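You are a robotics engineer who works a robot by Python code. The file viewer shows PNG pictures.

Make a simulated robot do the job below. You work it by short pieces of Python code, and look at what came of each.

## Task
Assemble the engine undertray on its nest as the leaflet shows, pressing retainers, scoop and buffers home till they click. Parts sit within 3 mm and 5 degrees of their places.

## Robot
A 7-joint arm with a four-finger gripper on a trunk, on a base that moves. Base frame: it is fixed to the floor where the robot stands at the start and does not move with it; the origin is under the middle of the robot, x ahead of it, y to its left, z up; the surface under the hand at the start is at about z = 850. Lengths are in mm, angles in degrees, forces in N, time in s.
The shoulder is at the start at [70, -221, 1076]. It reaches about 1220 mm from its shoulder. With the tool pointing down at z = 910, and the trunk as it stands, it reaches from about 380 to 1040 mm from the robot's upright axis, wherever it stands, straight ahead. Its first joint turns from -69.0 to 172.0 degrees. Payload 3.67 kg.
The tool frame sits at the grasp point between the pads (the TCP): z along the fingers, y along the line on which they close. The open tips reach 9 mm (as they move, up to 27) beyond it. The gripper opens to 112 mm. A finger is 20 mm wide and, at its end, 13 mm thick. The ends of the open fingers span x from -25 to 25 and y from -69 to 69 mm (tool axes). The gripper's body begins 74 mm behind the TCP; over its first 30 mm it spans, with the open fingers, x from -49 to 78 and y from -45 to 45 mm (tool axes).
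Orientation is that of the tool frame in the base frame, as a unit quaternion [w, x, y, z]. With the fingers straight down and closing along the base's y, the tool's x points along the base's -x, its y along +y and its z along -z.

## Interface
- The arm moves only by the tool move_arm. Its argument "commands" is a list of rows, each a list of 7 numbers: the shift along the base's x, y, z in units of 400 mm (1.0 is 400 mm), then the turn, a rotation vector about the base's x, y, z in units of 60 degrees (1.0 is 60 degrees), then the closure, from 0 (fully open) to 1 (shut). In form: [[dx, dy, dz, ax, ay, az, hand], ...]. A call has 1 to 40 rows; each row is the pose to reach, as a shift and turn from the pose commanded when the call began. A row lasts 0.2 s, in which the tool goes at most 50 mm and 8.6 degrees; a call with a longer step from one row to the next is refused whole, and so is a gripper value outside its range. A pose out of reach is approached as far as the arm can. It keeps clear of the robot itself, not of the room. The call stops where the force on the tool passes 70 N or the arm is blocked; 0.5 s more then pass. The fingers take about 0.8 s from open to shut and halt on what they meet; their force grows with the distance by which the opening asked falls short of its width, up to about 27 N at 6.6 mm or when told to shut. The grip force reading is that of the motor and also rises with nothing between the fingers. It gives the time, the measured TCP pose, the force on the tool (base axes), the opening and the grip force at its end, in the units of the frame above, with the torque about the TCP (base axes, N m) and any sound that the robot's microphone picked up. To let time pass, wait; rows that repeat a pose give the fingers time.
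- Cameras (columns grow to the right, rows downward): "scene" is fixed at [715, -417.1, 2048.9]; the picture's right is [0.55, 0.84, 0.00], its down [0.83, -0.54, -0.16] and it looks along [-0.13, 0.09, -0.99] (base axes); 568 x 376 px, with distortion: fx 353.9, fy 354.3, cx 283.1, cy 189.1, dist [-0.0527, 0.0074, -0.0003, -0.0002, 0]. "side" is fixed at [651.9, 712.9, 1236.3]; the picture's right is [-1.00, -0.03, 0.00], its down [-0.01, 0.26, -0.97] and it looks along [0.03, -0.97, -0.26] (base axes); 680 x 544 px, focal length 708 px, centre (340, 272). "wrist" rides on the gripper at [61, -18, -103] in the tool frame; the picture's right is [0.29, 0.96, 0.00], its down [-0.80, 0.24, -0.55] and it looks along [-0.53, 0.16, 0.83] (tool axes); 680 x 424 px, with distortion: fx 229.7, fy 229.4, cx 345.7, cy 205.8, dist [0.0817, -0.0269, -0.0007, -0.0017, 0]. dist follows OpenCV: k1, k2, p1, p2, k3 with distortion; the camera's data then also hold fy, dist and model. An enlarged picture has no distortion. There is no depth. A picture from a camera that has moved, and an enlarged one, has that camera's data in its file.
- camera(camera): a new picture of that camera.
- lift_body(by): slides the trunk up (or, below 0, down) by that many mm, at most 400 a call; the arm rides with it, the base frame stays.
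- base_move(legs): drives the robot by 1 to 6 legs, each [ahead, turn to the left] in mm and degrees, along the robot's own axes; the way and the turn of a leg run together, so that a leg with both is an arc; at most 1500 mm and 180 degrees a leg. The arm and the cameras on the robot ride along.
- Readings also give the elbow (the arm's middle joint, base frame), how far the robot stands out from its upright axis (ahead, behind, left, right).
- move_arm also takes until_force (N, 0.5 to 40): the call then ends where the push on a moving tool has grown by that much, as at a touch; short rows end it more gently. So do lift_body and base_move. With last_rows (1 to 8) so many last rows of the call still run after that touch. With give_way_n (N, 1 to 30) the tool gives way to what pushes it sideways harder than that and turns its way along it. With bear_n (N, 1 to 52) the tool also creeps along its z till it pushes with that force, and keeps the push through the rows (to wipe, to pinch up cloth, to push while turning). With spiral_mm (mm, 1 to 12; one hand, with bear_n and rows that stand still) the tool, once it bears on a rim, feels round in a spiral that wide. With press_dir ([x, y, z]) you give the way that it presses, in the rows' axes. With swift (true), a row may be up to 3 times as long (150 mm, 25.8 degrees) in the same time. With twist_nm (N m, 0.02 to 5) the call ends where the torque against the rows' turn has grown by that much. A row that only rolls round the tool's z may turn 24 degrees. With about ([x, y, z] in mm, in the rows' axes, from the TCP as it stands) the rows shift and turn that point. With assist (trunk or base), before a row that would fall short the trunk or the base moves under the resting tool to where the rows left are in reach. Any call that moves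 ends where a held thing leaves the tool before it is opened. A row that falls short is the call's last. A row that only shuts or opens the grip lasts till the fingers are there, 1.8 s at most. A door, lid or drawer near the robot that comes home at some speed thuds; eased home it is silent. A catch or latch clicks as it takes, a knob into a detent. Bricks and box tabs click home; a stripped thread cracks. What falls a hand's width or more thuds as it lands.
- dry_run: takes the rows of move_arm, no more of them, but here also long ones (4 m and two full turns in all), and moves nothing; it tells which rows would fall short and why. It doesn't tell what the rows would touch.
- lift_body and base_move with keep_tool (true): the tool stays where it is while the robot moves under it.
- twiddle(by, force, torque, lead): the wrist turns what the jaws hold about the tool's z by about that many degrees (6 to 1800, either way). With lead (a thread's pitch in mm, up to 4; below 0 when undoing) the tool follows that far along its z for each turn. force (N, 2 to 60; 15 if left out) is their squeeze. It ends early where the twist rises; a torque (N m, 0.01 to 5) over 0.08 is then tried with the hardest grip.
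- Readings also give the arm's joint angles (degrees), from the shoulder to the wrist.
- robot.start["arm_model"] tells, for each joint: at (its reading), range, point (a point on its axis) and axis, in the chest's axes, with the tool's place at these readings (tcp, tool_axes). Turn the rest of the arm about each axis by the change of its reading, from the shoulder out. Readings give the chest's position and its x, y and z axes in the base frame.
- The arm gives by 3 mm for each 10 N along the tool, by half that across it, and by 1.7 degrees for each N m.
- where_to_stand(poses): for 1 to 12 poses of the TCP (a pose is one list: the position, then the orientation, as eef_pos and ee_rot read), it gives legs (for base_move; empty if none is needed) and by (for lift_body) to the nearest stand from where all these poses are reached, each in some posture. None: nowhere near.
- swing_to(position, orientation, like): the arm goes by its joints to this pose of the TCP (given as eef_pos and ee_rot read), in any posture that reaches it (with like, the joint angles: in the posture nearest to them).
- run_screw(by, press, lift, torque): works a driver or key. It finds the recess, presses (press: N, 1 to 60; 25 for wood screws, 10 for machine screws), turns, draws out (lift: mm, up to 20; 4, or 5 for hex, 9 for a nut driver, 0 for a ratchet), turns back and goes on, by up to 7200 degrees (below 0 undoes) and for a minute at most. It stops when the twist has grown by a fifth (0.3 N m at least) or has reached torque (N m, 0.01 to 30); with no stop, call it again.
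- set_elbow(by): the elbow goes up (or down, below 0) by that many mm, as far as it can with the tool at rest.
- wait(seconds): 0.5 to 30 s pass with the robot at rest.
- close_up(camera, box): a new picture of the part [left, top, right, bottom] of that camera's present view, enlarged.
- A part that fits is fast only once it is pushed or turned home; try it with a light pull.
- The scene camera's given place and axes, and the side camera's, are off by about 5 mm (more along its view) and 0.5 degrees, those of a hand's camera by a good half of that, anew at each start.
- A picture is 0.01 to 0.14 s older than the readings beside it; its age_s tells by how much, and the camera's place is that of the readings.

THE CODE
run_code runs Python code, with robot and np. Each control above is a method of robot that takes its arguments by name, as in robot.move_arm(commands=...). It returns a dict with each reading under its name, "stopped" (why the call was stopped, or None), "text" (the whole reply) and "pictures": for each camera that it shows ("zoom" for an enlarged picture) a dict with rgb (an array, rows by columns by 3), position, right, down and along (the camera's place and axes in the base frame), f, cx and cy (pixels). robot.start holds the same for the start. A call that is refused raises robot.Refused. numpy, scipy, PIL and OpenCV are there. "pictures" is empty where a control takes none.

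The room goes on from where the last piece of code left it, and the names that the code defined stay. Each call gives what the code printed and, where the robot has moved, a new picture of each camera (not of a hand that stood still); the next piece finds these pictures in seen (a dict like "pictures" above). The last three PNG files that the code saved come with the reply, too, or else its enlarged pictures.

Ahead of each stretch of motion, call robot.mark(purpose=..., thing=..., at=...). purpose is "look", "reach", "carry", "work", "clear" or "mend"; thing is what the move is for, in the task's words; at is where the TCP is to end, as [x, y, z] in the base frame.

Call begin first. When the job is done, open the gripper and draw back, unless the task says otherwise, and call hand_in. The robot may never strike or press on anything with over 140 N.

Request:
begin()

```text
The code runs in /workdir/runs/start0.
clock: 0.0
eef_pos: [617.1, -144.0, 1166.5]
ee_rot: [0.0, 0.0, 1.0, 0.0]
ft_force: [0.5, 0.3, 0.7]
wrist_torque: [-0.01, 0.0, 0.0]
opening: 112.1
grasp_force: 0.2
joint angles: [169.6, 8.6, 15.8, 110.0, -12.4, -62.7, 20.0]
elbow: [198.2, -290.8, 1575.4]
trunk travel left (down, up): [-524.0, 316.0]
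robot x, y, heading: [-1.5, 4.9, -0.1]
stands out: [679.0, 280.0, 300.0, 364.0]
chest position: [-0.5, 0.3, 1076.0]
chest axes: [[1.0, 0.0, -0.0001], [0.0, 1.0, 0.0003], [0.0001, -0.0003, 1.0]]
at 0 s; pictures: scene, wrist, side
```

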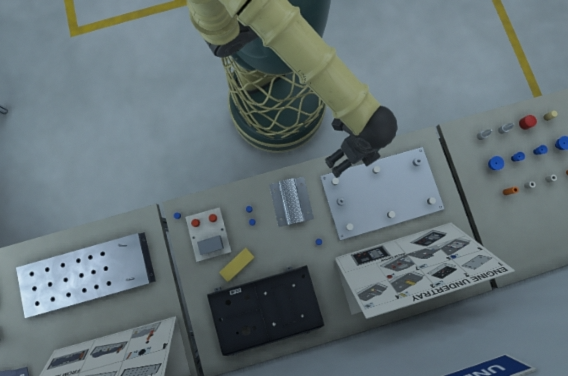

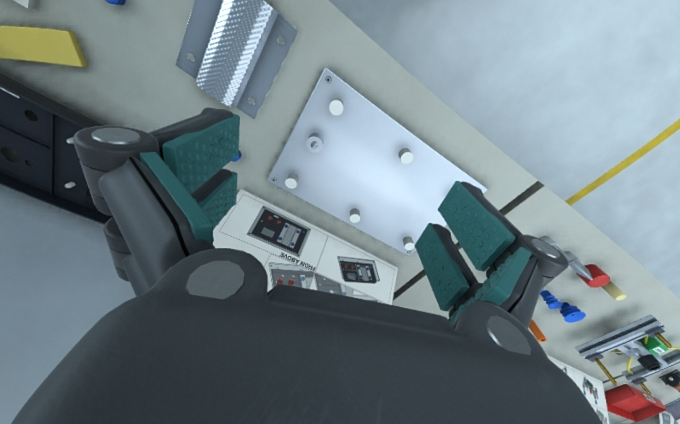

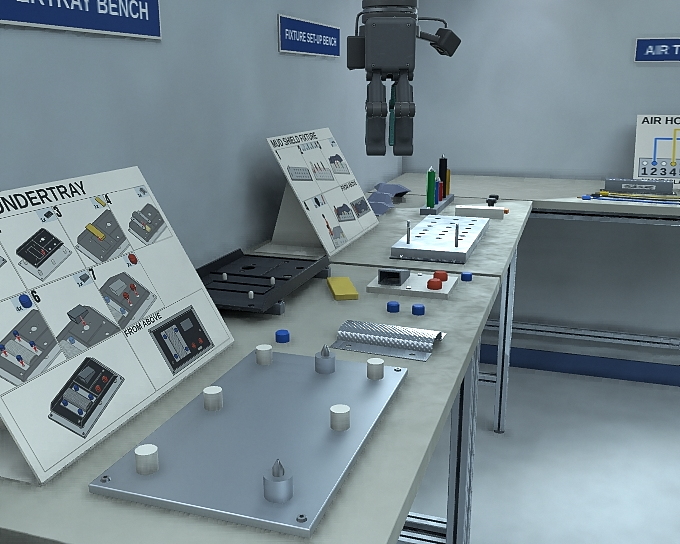

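```python
from PIL import Image
import cv2
def save(p,name):
    Image.fromarray(p['rgb']).save(name)
print(robot.start.keys())
print(robot.start['arm_model'])
r=robot.close_up(camera='scene',box=[330,215,520,325]); z=r['pictures']['zoom']; print({k:v for k,v in z.items() if k!='rgb'}, z['rgb'].shape)
Image.fromarray(z['rgb']).rotate(180).save('a.png')
r=robot.close_up(camera='side',box=[0,160,240,480]); save(r['pictures']['zoom'],'b.png')
r=robot.close_up(camera='scene',box=[165,165,345,365]); save(r['pictures']['zoom'],'c.png')
```

```text
dict_keys(['stopped', 'text', 'clock', 'eef_pos', 'ee_rot', 'ft_force', 'wrist_torque', 'opening', 'grasp_force', 'joint angles', 'elbow', 'trunk travel left (down, up)', 'robot x, y, heading', 'stands out', 'chest position', 'chest axes', 'pictures', 'arm_model'])
{'at': [169.57, 8.55, 15.84, 109.96, -12.41, -62.69, 20.04], 'range': [[-66.0, 170.0], [-23.0, 147.0], [-147.0, 147.0], [2.0, 144.0], [-164.0, 164.0], [-115.0, 115.0], [-172.0, 172.0]], 'point': [[69.9, -135.9, 0.1], [69.9, -221.2, 0.2], [97.8, -244.3, 151.9], [197.8, -288.5, 501.0], [344.1, -243.5, 462.4], [616.7, -144.1, 312.9], [616.7, -144.2, 257.9]], 'axis': [[0.0, -1.0, 0.0003], [0.9835, -0.0001, -0.1809], [0.1789, -0.1484, 0.9726], [-0.2426, 0.9514, 0.1898], [0.8352, 0.3043, -0.4581], [0.343, -0.9393, 0.0013], [0.0011, -0.001, -1.0]], 'slides': [False, False, False, False, False, False, False], 'tcp': [616.9, -144.4, 91.4], 'tool_axes': [[-1.0, -0.0002, -0.0011], [-0.0002, 1.0, -0.001], [0.0011, -0.001, -1.0]]}
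{'position': array([ 715. , -417.1, 2048.9]), 'right': array([0.5461, 0.8377, 0.    ]), 'down': array([ 0.8271, -0.5392, -0.1587]), 'along': array([-0.1329,  0.0866, -0.9873]), 'f': 1017.7, 'cx': -135.2, 'cy': -50.6, 'age_s': 0.095} (377, 568, 3)
at 0 s; pictures: a.png, b.png, c.png
```

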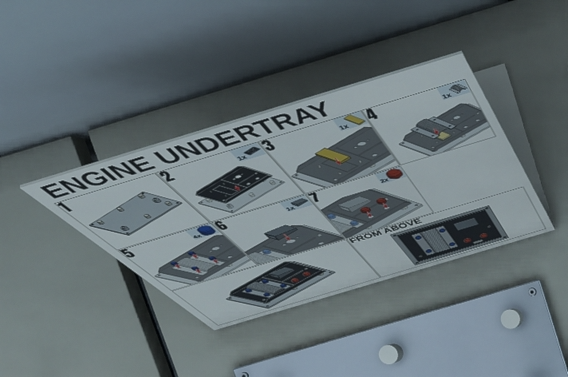

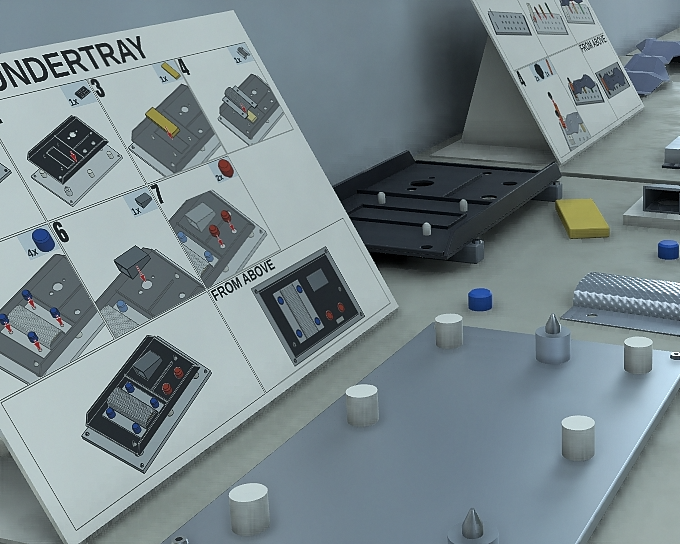

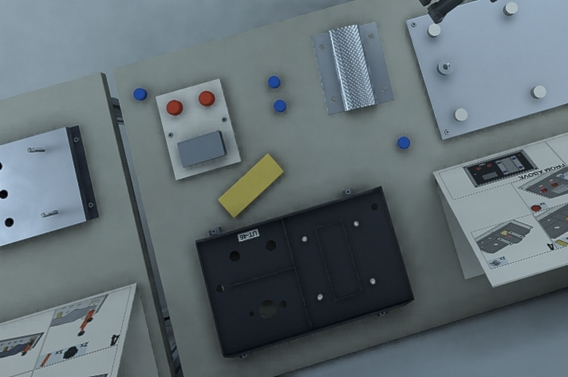

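```python
def cu(cam,box,name=None,rot=0):
    r=robot.close_up(camera=cam,box=box); z=r['pictures']['zoom']
    if name:
        im=Image.fromarray(z['rgb'])
        if rot: im=im.rotate(rot)
        im=im.resize((int(im.width*1.6),int(im.height*1.6)),Image.LANCZOS)
        im.save(name)
    return z
cu('scene',[420,240,515,303],'a.png',180)
cu('scene',[350,255,445,318],'b.png',180)
cu('scene',[345,225,440,288],'c.png',180)
```

```text
at 0 s; pictures: a.png, b.png, c.png
```

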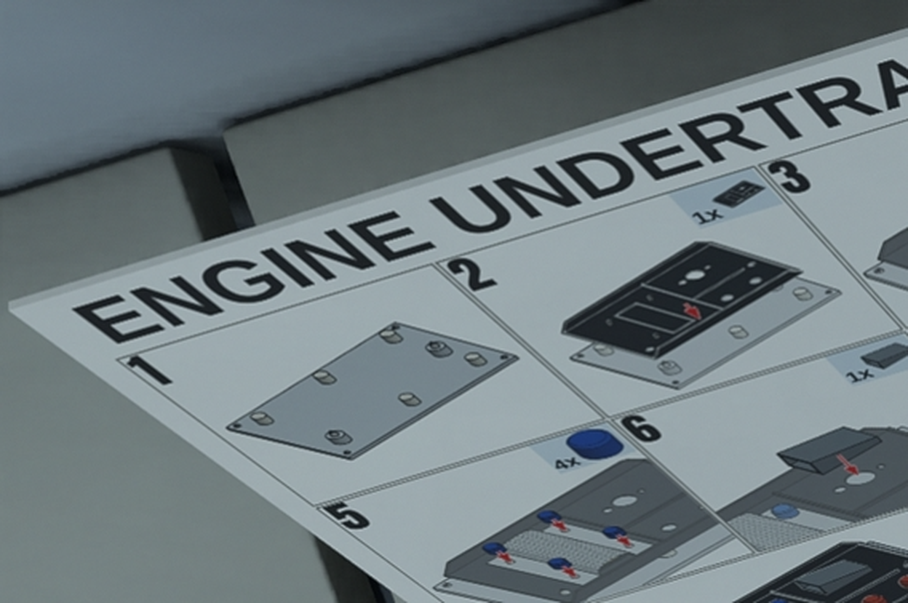

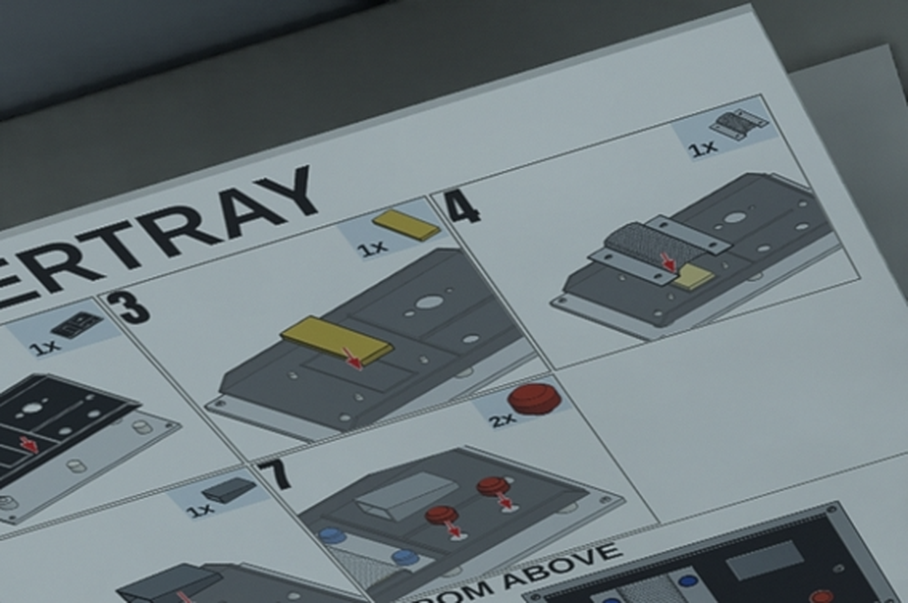

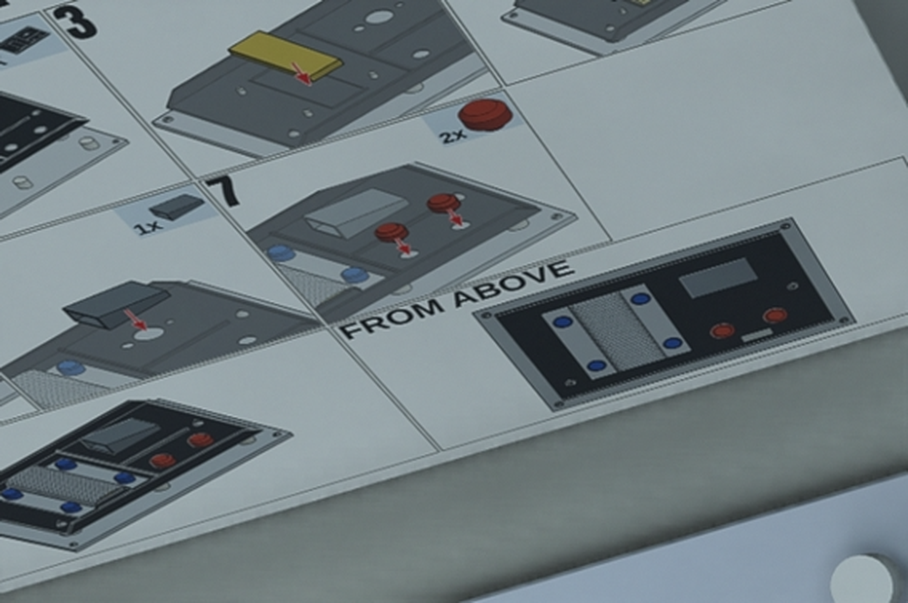

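```python
cu('side',[60,180,175,272],'a.png')
cu('side',[45,245,170,365],'b.png')
cu('side',[110,295,225,387],'c.png')
```

```text
at 0 s; pictures: a.png, b.png, c.png
```

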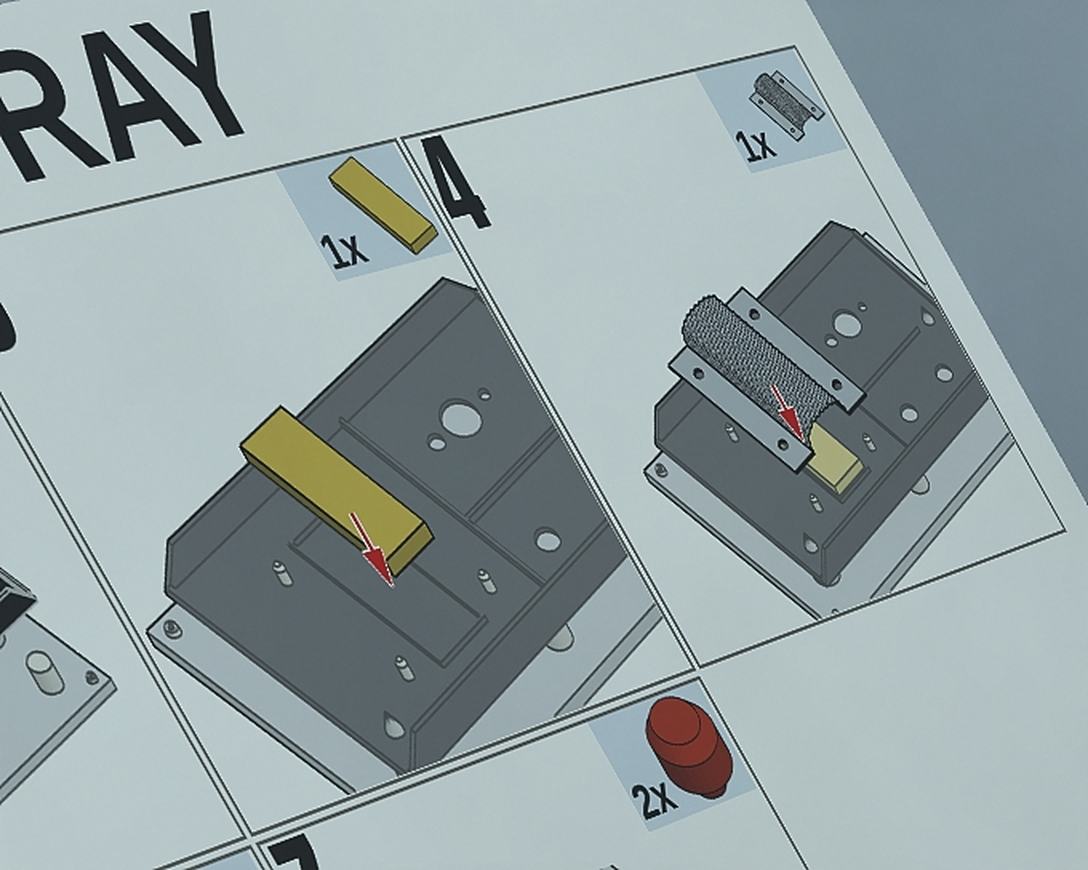

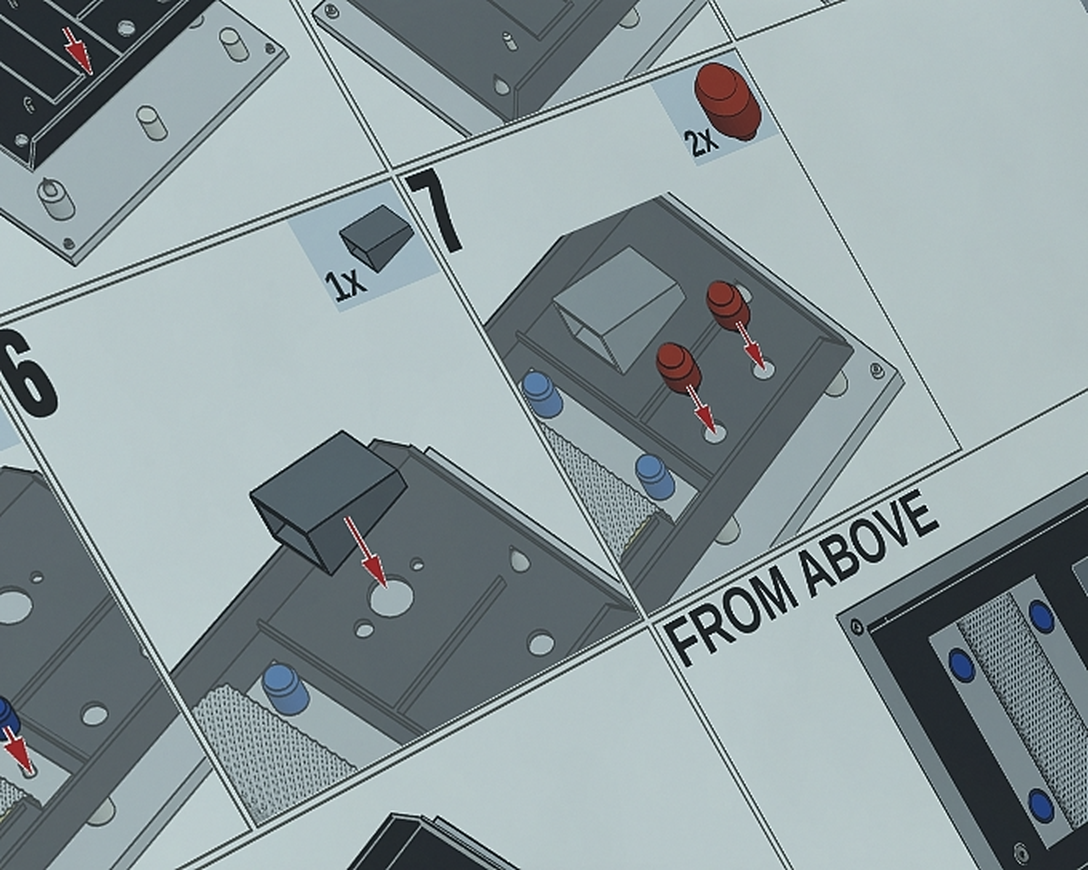

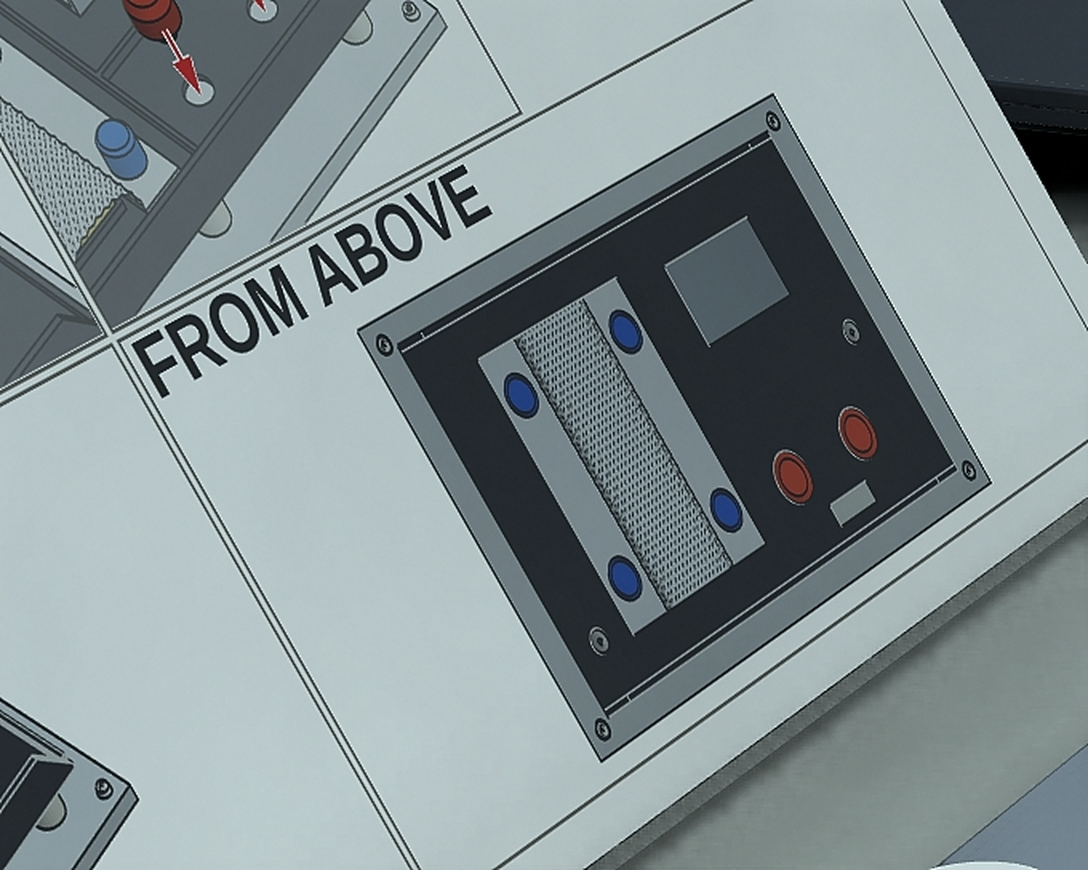

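```python
zt=cu('scene',[198,258,333,362],'a.png')
zk=cu('scene',[168,195,268,287],'b.png')
zs=cu('scene',[255,170,335,250],'c.png')
```

```text
at 0 s; pictures: a.png, b.png, c.png
```

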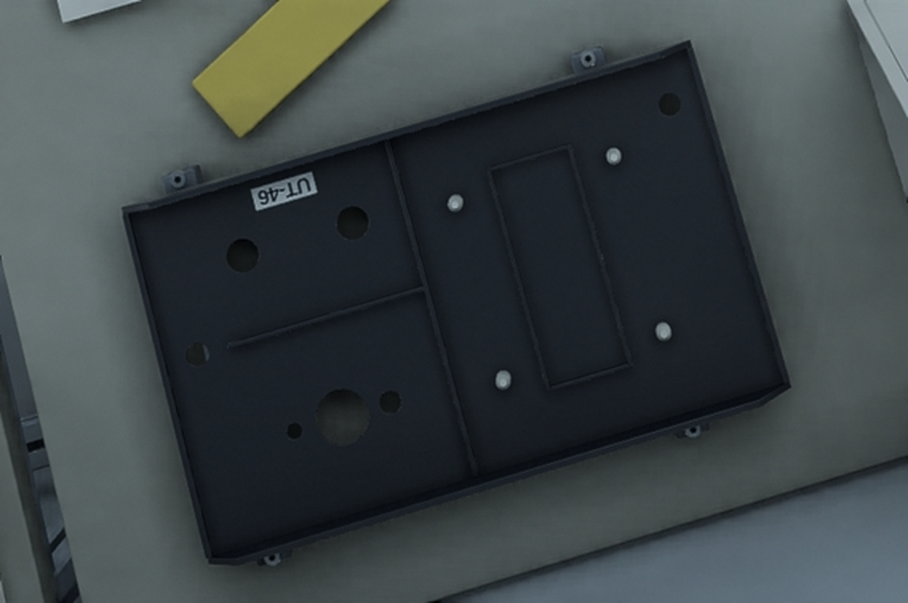

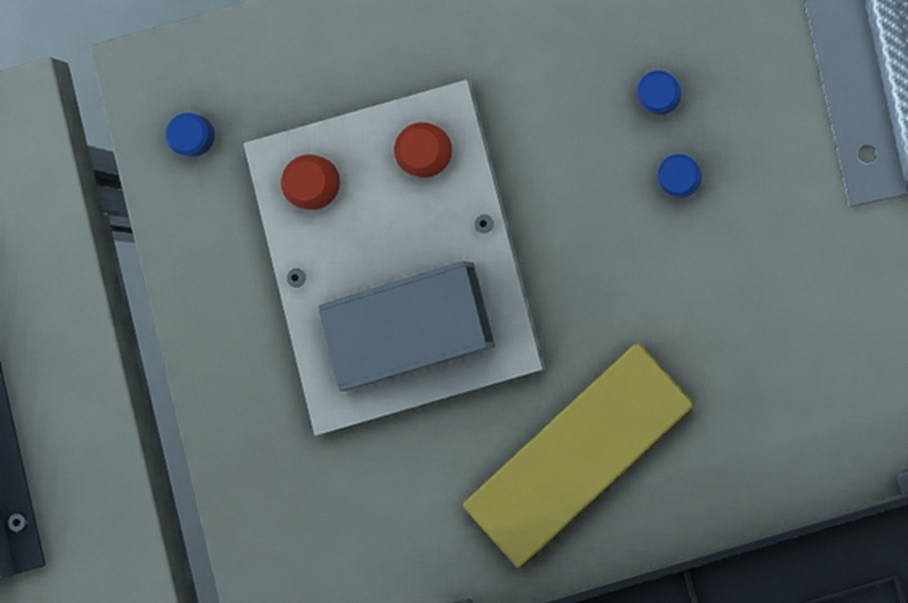

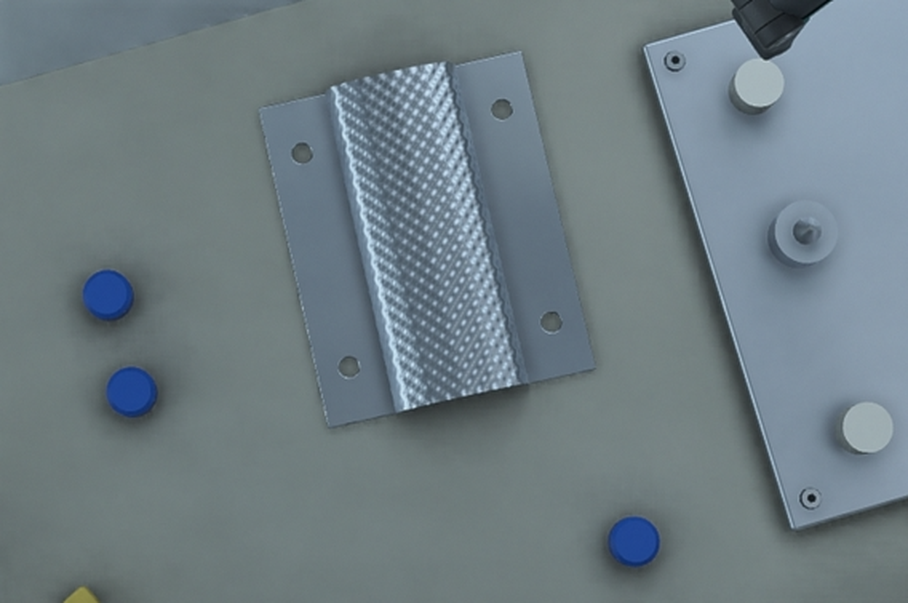

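```python
st=cu('side',[190,225,335,341],'a.png')
sk=cu('side',[360,235,480,331],'b.png')
ss=cu('side',[325,290,450,390],'c.png')
```

```text
at 0 s; pictures: a.png, b.png, c.png
```

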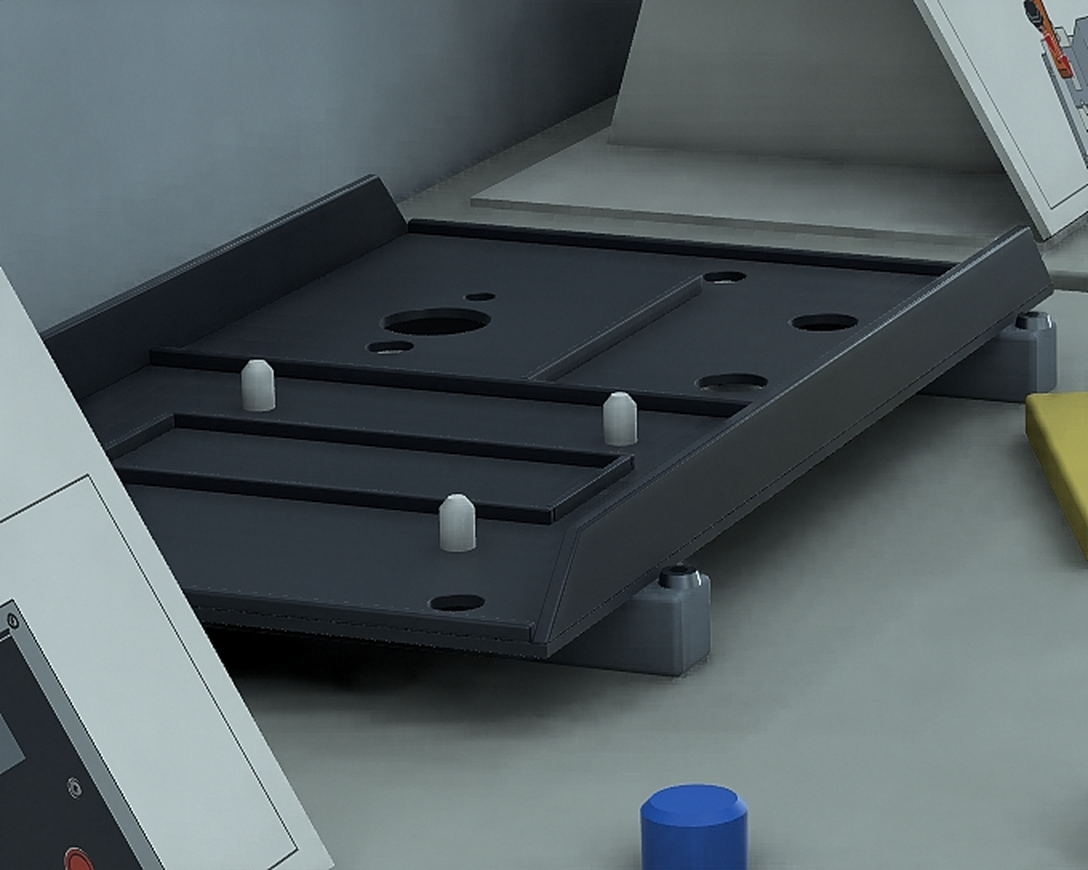

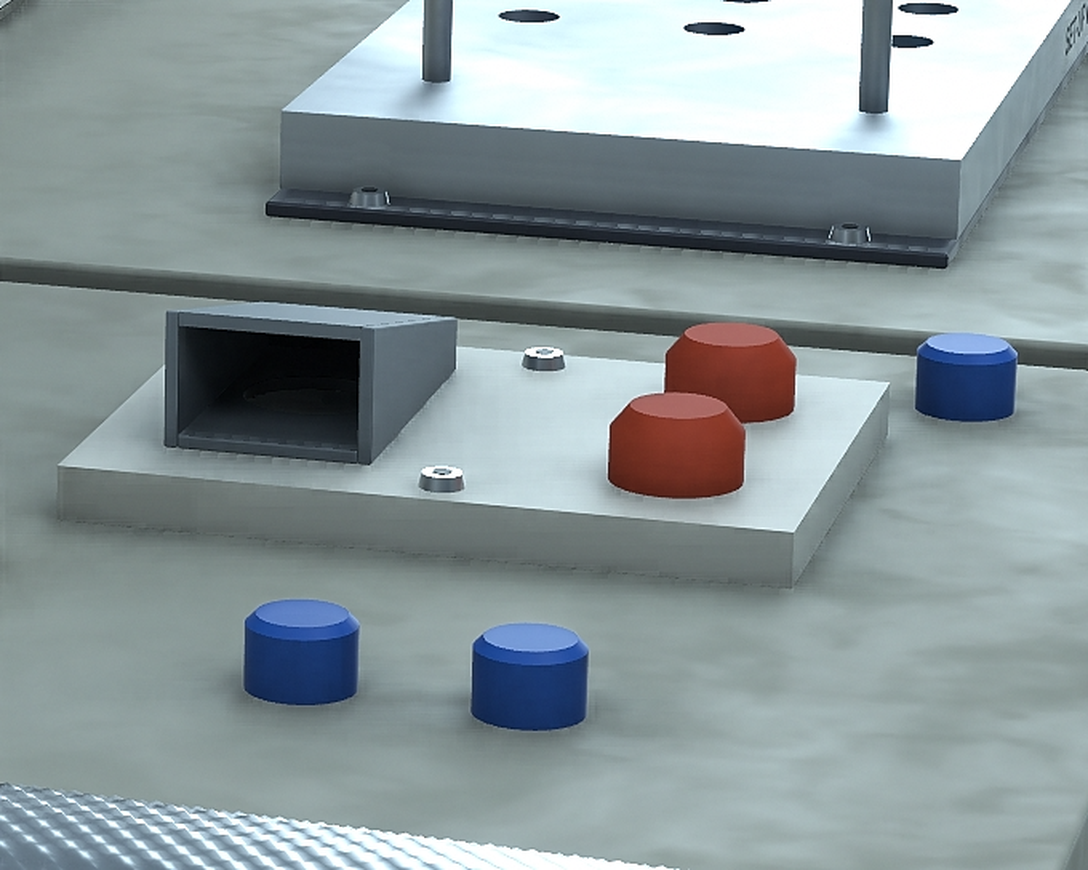

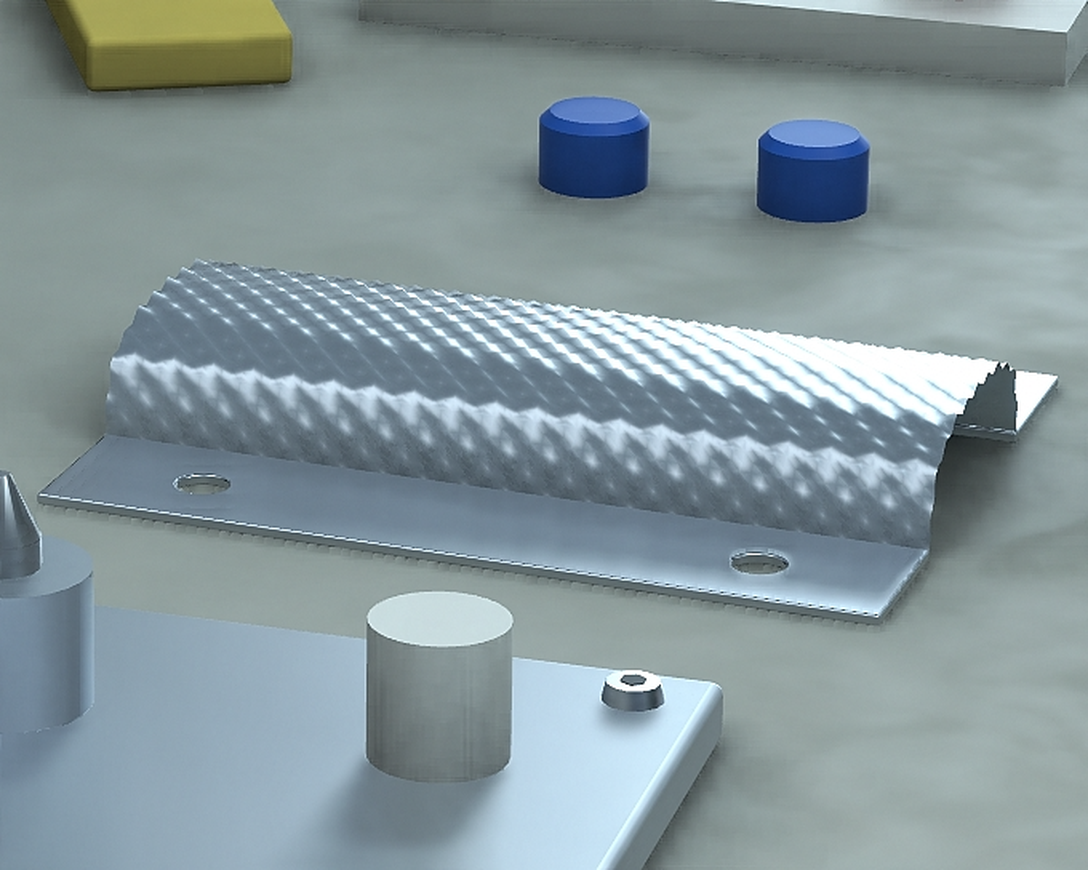

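```python
zn=cu('scene',[310,142,455,245],'a.png')
sn=cu('side',[80,335,420,544],'b.png')
wn=cu('wrist',[255,60,495,265],'c.png')
for z in (zn,sn,wn): print({k:v for k,v in z.items() if k!='rgb'}, z['rgb'].shape)
for k,z in robot.start['pictures'].items(): print(k,{k:v for k,v in z.items() if k!='rgb'}, z['rgb'].shape)
```

```text
{'position': array([ 715. , -417.1, 2048.9]), 'right': array([0.5461, 0.8377, 0.    ]), 'down': array([ 0.8271, -0.5392, -0.1587]), 'along': array([-0.1329,  0.0866, -0.9873]), 'f': 1277.4, 'cx': -79.3, 'cy': 172.0, 'age_s': 0.095} (377, 568, 3)
{'position': array([ 651.9,  712.9, 1236.3]), 'right': array([-0.9996, -0.0279,  0.    ]), 'down': array([-0.0072,  0.2595, -0.9657]), 'along': array([ 0.0269, -0.9654, -0.2596]), 'f': 1416.1, 'cx': 520.0, 'cy': 0.0, 'age_s': 0.098} (544, 680, 3)
{'position': array([ 555.3, -163.3, 1270.2]), 'right': array([-2.877e-01,  9.577e-01, -8.000e-04]), 'down': array([0.7962, 0.2397, 0.5556]), 'along': array([ 0.5323,  0.1592, -0.8315]), 'f': 484.2, 'cx': 280.7, 'cy': 299.1, 'age_s': 0.027} (423, 680, 3)
scene {'position': array([ 715. , -417.1, 2048.9]), 'right': array([0.5461, 0.8377, 0.    ]), 'down': array([ 0.8271, -0.5392, -0.1587]), 'along': array([-0.1329,  0.0866, -0.9873]), 'f': 353.9, 'cx': 283.1, 'cy': 189.1, 'fy': 354.3, 'dist': array([-0.0527,  0.0074, -0.0003, -0.0002,  0.    ]), 'model': 'radial', 'age_s': 0.095} (376, 568, 3)
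wrist {'position': array([ 555.3, -163.3, 1270.2]), 'right': array([-2.877e-01,  9.577e-01, -8.000e-04]), 'down': array([0.7962, 0.2397, 0.5556]), 'along': array([ 0.5323,  0.1592, -0.8315]), 'f': 229.7, 'cx': 345.7, 'cy': 205.8, 'fy': 229.4, 'dist': array([ 0.0817, -0.0269, -0.0007, -0.0017,  0.    ]), 'model': 'radial', 'age_s': 0.027} (424, 680, 3)
side {'position': array([ 651.9,  712.9, 1236.3]), 'right': array([-0.9996, -0.0279,  0.    ]), 'down': array([-0.0072,  0.2595, -0.9657]), 'along': array([ 0.0269, -0.9654, -0.2596]), 'f': 708.0, 'cx': 340.0, 'cy': 272.0, 'age_s': 0.098} (544, 680, 3)
at 0 s; pictures: a.png, b.png, c.png
```

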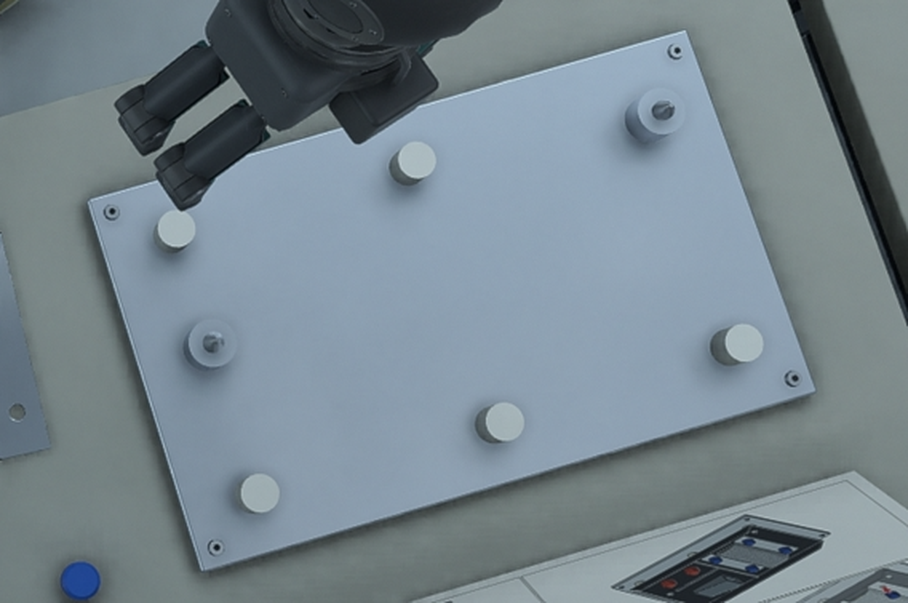

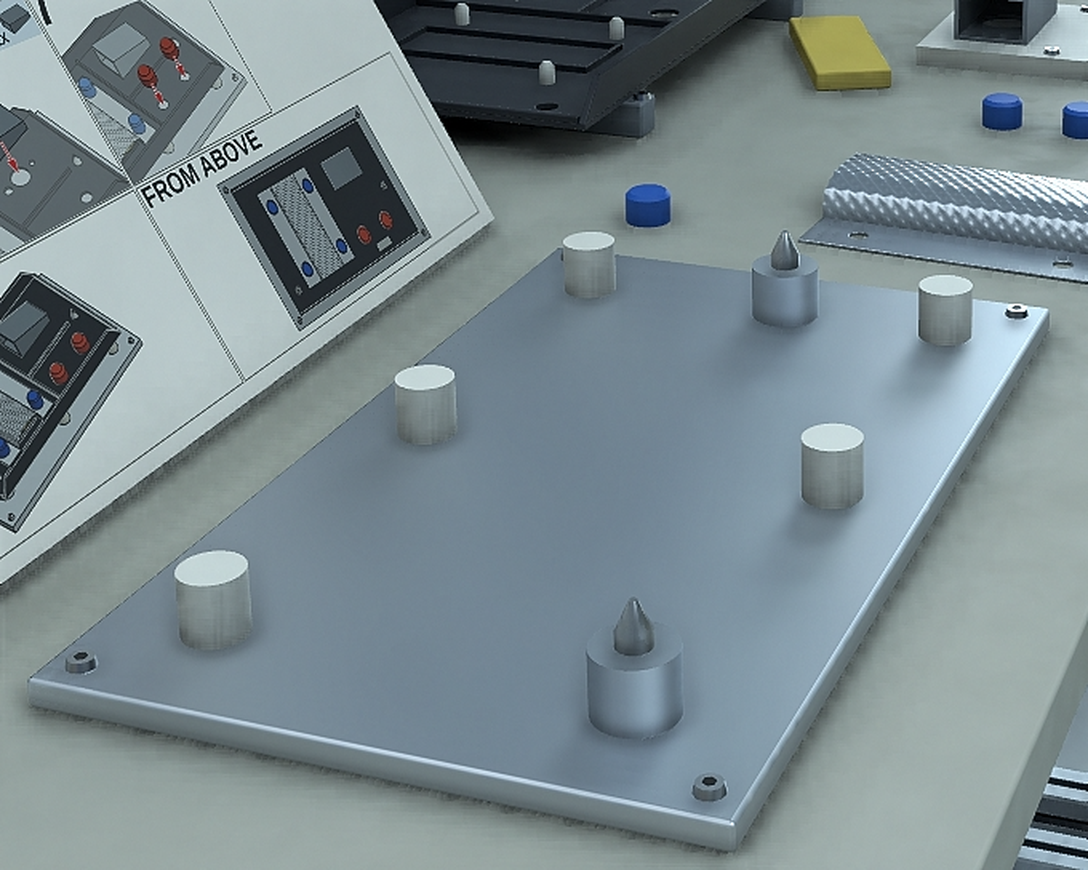

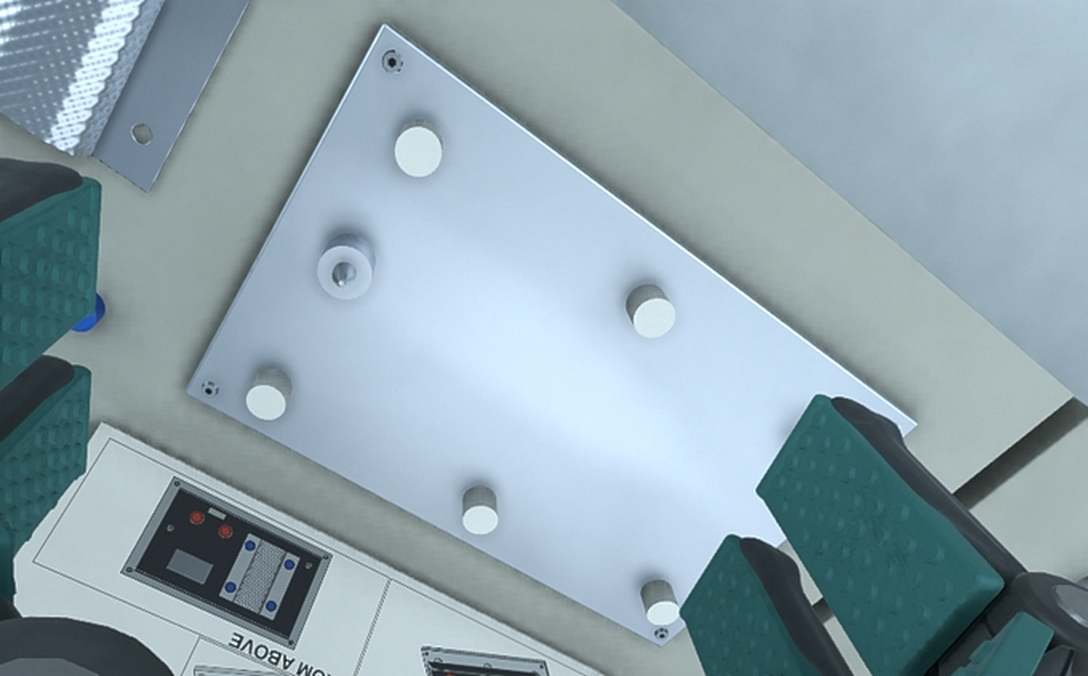

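```python
from scipy.spatial.transform import Rotation as Rot
from scipy.optimize import least_squares
np.set_printoptions(precision=2,suppress=True,linewidth=160)
def axes(z):
    M=np.array([z['right'],z['down'],z['along']],float).T
    u,s,vt=np.linalg.svd(M); return u@vt
def ray(z,u,v,s=1.0):
    d=axes(z)@np.array([(u/s-z['cx'])/z['f'],(v/s-z['cy'])/z['f'],1.0]); return np.array(z['position'],float),d/np.linalg.norm(d)
def onz(z,u,v,h,s=1.0):
    o,d=ray(z,u,v,s); return o+d*(h-o[2])/d[2]
def tri(rays):
    A=np.zeros((3,3));b=np.zeros(3)
    for o,d in rays:
        P=np.eye(3)-np.outer(d,d);A+=P;b+=P@o
    p=np.linalg.solve(A,b)
    return p,[float(np.round(np.linalg.norm(np.cross(p-o,d)),2)) for o,d in rays]
def proj(z,p):
    q=axes(z).T@(np.array(p,float)-z['position']); x,y=q[0]/q[2],q[1]/q[2]
    if 'dist' in z:
        k1,k2,p1,p2,k3=z['dist']; r2=x*x+y*y; g=1+k1*r2+k2*r2*r2+k3*r2**3
        x,y=x*g+2*p1*x*y+p2*(r2+2*x*x), y*g+p1*(r2+2*y*y)+2*p2*x*y
    return np.array([z['f']*x+z['cx'],z.get('fy',z['f'])*y+z['cy']])
F={'r1':((176,229),(945,284),(418,152)),'r2':((415,160),(832,436),(654,318)),'r3':((744,342),(212,568),(662,609)),'r4':((504,421),(425,377),(481,519)),'r5':((260,493),(589,240),(266,403)),
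's1':((111,211),(1016,308),(392,62)),'s3':((793,378),(80,657),(661,635))}
for k,(a,b,c) in F.items():
    print(k,tri([ray(zn,*a,1.6),ray(sn,*b,1.6),ray(wn,*c,1.6)]),tri([ray(zn,*a,1.6),ray(sn,*b,1.6)]),tri([ray(wn,*c,1.6),ray(sn,*b,1.6)]))
print('pinA',tri([ray(zn,214,342,1.6),ray(sn,785,231,1.6)]))
print('pinB',tri([ray(zn,668,108,1.6),ray(sn,633,598,1.6)]))
for n,a,b in [('stud1',(614,155),(457,497)),('stud2',(455,202),(620,394)),('stud3',(503,379),(257,362)),('hB',(670,104),(457,602)),('hA',(196,353),(724,276)),('b1',(352,222),(731,382)),('b2',(242,255),(825,322)),('big',(342,417),(435,320))]:
    print(n,tri([ray(zt,*a,1.6),ray(st,*b,1.6)]))
sg=cu('side',[340,60,460,165],'a.png')
cg=cu('scene',[315,125,395,185],'b.png')
```

```text
r1 (array([ 630.65, -154.49,  883.26]), [1.66, 0.94, 1.68]) (array([ 630.53, -152.95,  883.46]), [0.72, 0.72]) (array([ 630.39, -156.06,  882.4 ]), [0.68, 0.68])
r2 (array([673.39, -13.93, 882.92]), [0.94, 1.25, 1.4]) (array([672.87, -13.02, 883.05]), [0.72, 0.72]) (array([673.3 , -14.77, 882.58]), [1.16, 1.16])
r3 (array([863.87,  81.85, 881.89]), [1.74, 0.88, 1.68]) (array([863.3 ,  83.27, 882.51]), [0.73, 0.73]) (array([864.  ,  80.36, 881.2 ]), [0.62, 0.62])
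r4 (array([825.62, -60.15, 882.71]), [1.22, 0.95, 1.56]) (array([825.1 , -58.95, 882.64]), [0.44, 0.44]) (array([825.94, -61.27, 882.1 ]), [0.94, 0.94])
r5 (array([ 782.84, -200.93,  883.43]), [1.69, 1.02, 1.99]) (array([ 782.52, -199.23,  883.23]), [0.49, 0.49]) (array([ 783.27, -202.86,  882.28]), [0.86, 0.86])
s1 (array([ 599.87, -176.1 ,  864.07]), [1.5, 0.77, 1.74]) (array([ 599.67, -174.6 ,  864.19]), [0.35, 0.35]) (array([ 599.8 , -177.74,  863.01]), [0.68, 0.68])
s3 (array([899.88, 102.26, 863.5 ]), [1.06, 1.45, 2.24]) (array([898.93, 103.1 , 862.74]), [0.16, 0.16]) (array([900.63, 101.78, 863.08]), [1.76, 1.76])
pinA (array([ 697.06, -174.99,  897.47]), [0.76, 0.76])
pinB (array([727.66, 122.59, 896.75]), [1.3, 1.3])
stud1 (array([ 837.99, -457.31,  885.92]), [0.81, 0.81])
stud2 (array([ 810.76, -546.21,  886.17]), [0.98, 0.98])
stud3 (array([ 905.68, -575.04,  885.73]), [1.44, 1.44])
hB (array([ 832.6, -415.4,  874. ]), [0.31, 0.31])
hA (array([ 801.79, -713.49,  873.89]), [1.39, 1.39])
b1 (array([ 789.13, -602.38,  873.99]), [1.01, 1.01])
b2 (array([ 770.21, -664.1 ,  873.91]), [0.79, 0.79])
big (array([ 875.01, -663.03,  873.92]), [0.95, 0.95])
at 0 s; pictures: a.png, b.png
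```

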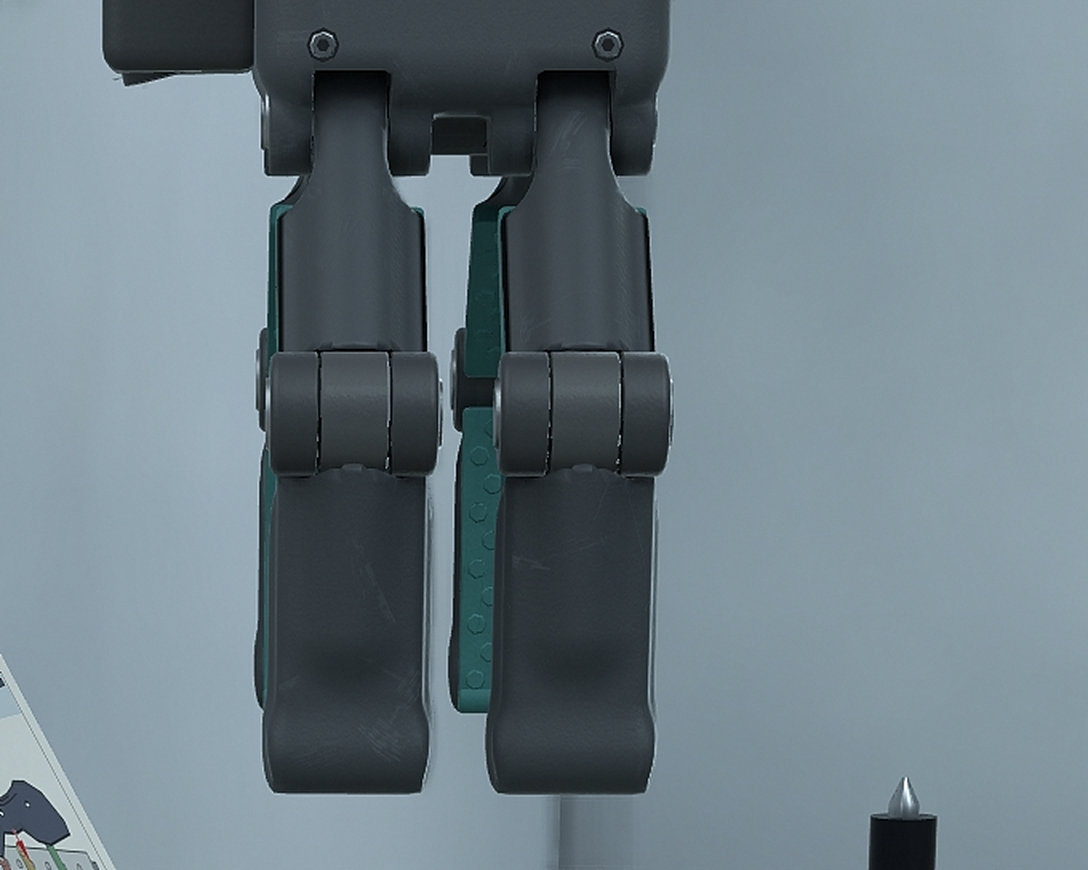

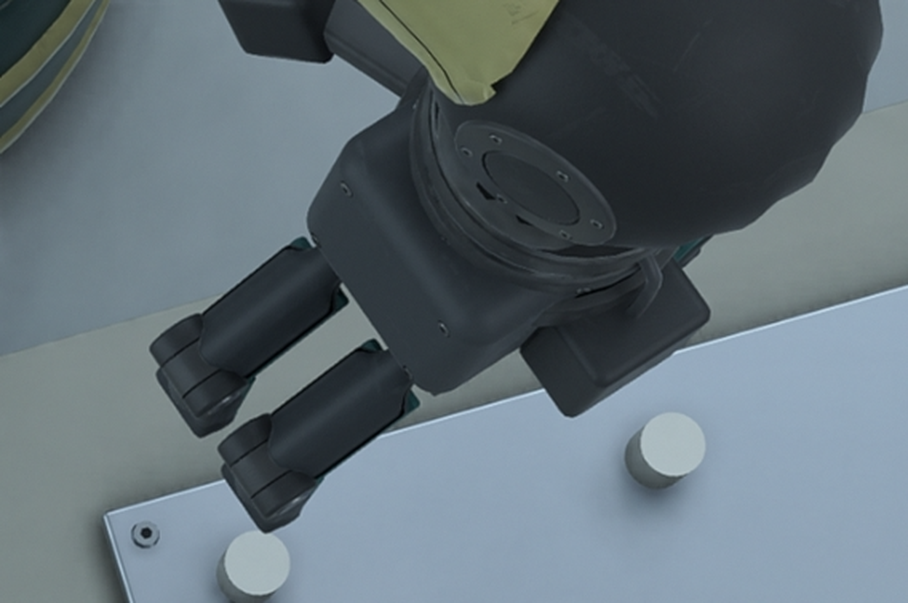

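```python
import time,pickle,os
SZ={'scene':(568,376),'side':(680,544),'wrist':(680,424)}
def mosaic(cam,box=None,zoom=5.5):
    W,H=SZ[cam]
    if box is None: box=[0,0,W,H]
    box=[max(0,box[0]),max(0,box[1]),min(W,box[2]),min(H,box[3])]
    w,h=W/zoom,H/zoom
    nx=max(1,int(np.ceil((box[2]-box[0]-w)/(w*0.92)))+1); ny=max(1,int(np.ceil((box[3]-box[1]-h)/(h*0.92)))+1)
    xs=np.linspace(box[0],box[2]-w,nx) if nx>1 else [np.clip((box[0]+box[2]-w)/2,0,W-w)]
    ys=np.linspace(box[1],box[3]-h,ny) if ny>1 else [np.clip((box[1]+box[3]-h)/2,0,H-h)]
    T=[]
    for y in ys:
        for x in xs:
            r=robot.close_up(camera=cam,box=[int(round(x)),int(round(y)),int(round(x+w)),int(round(y+h))]); T.append(r['pictures']['zoom'])
    f=robot.start['pictures'][cam]['f']*zoom
    x0=min(-t['cx']/t['f'] for t in T); x1=max((t['rgb'].shape[1]-t['cx'])/t['f'] for t in T)
    y0=min(-t['cy']/t['f'] for t in T); y1=max((t['rgb'].shape[0]-t['cy'])/t['f'] for t in T)
    cx,cy=-x0*f,-y0*f; WW,HH=int((x1-x0)*f),int((y1-y0)*f)
    acc=np.zeros((HH,WW,3),np.float32); wt=np.zeros((HH,WW),np.float32)
    for t in T:
        s=f/t['f']
        # edge convention: pixel index i has coordinate i+0.5
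        M=np.array([[s,0,cx+s*(0.5-t['cx'])-0.5],[0,s,cy+s*(0.5-t['cy'])-0.5]])
        hh,ww=t['rgb'].shape[:2]
        m=np.minimum.outer(np.minimum(np.arange(hh),np.arange(hh)[::-1]),np.minimum(np.arange(ww),np.arange(ww)[::-1])).astype(np.float32); m=np.clip(m,0,25)
        acc+=cv2.warpAffine(t['rgb'].astype(np.float32)*m[...,None],M,(WW,HH)); wt+=cv2.warpAffine(m,M,(WW,HH))
    z={k:T[0][k] for k in ('position','right','down','along')}
    z.update(f=f,cx=cx,cy=cy,rgb=np.clip(acc/np.maximum(wt,1e-3)[...,None],0,255).astype(np.uint8),cam=cam,n=len(T))
    z['read']={k:v for k,v in r.items() if k!='pictures'}
    return z
V={}
t=time.time(); V['sc0']=mosaic('scene',[160,125,460,372]); print(time.time()-t,V['sc0']['n'],V['sc0']['rgb'].shape,V['sc0']['read'])
t=time.time(); V['si0']=mosaic('side',[80,220,490,544]); print(time.time()-t,V['si0']['n'])
t=time.time(); V['w0']=mosaic('wrist',[0,0,560,330]); print(time.time()-t,V['w0']['n'])
save(V['sc0'],'a.png'); Image.fromarray(V['w0']['rgb']).reduce(2).save('b.png')
```

```text
14.787644386291504 16 (1393, 1699, 3) {'stopped': None, 'text': '5.22 times; it has an f, cx and cy of its own', '5.22 times; it has an f, cx and cy of its own': ''}
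16.830942153930664 16
32.01859974861145 25
at 0 s; pictures: a.png, b.png
```

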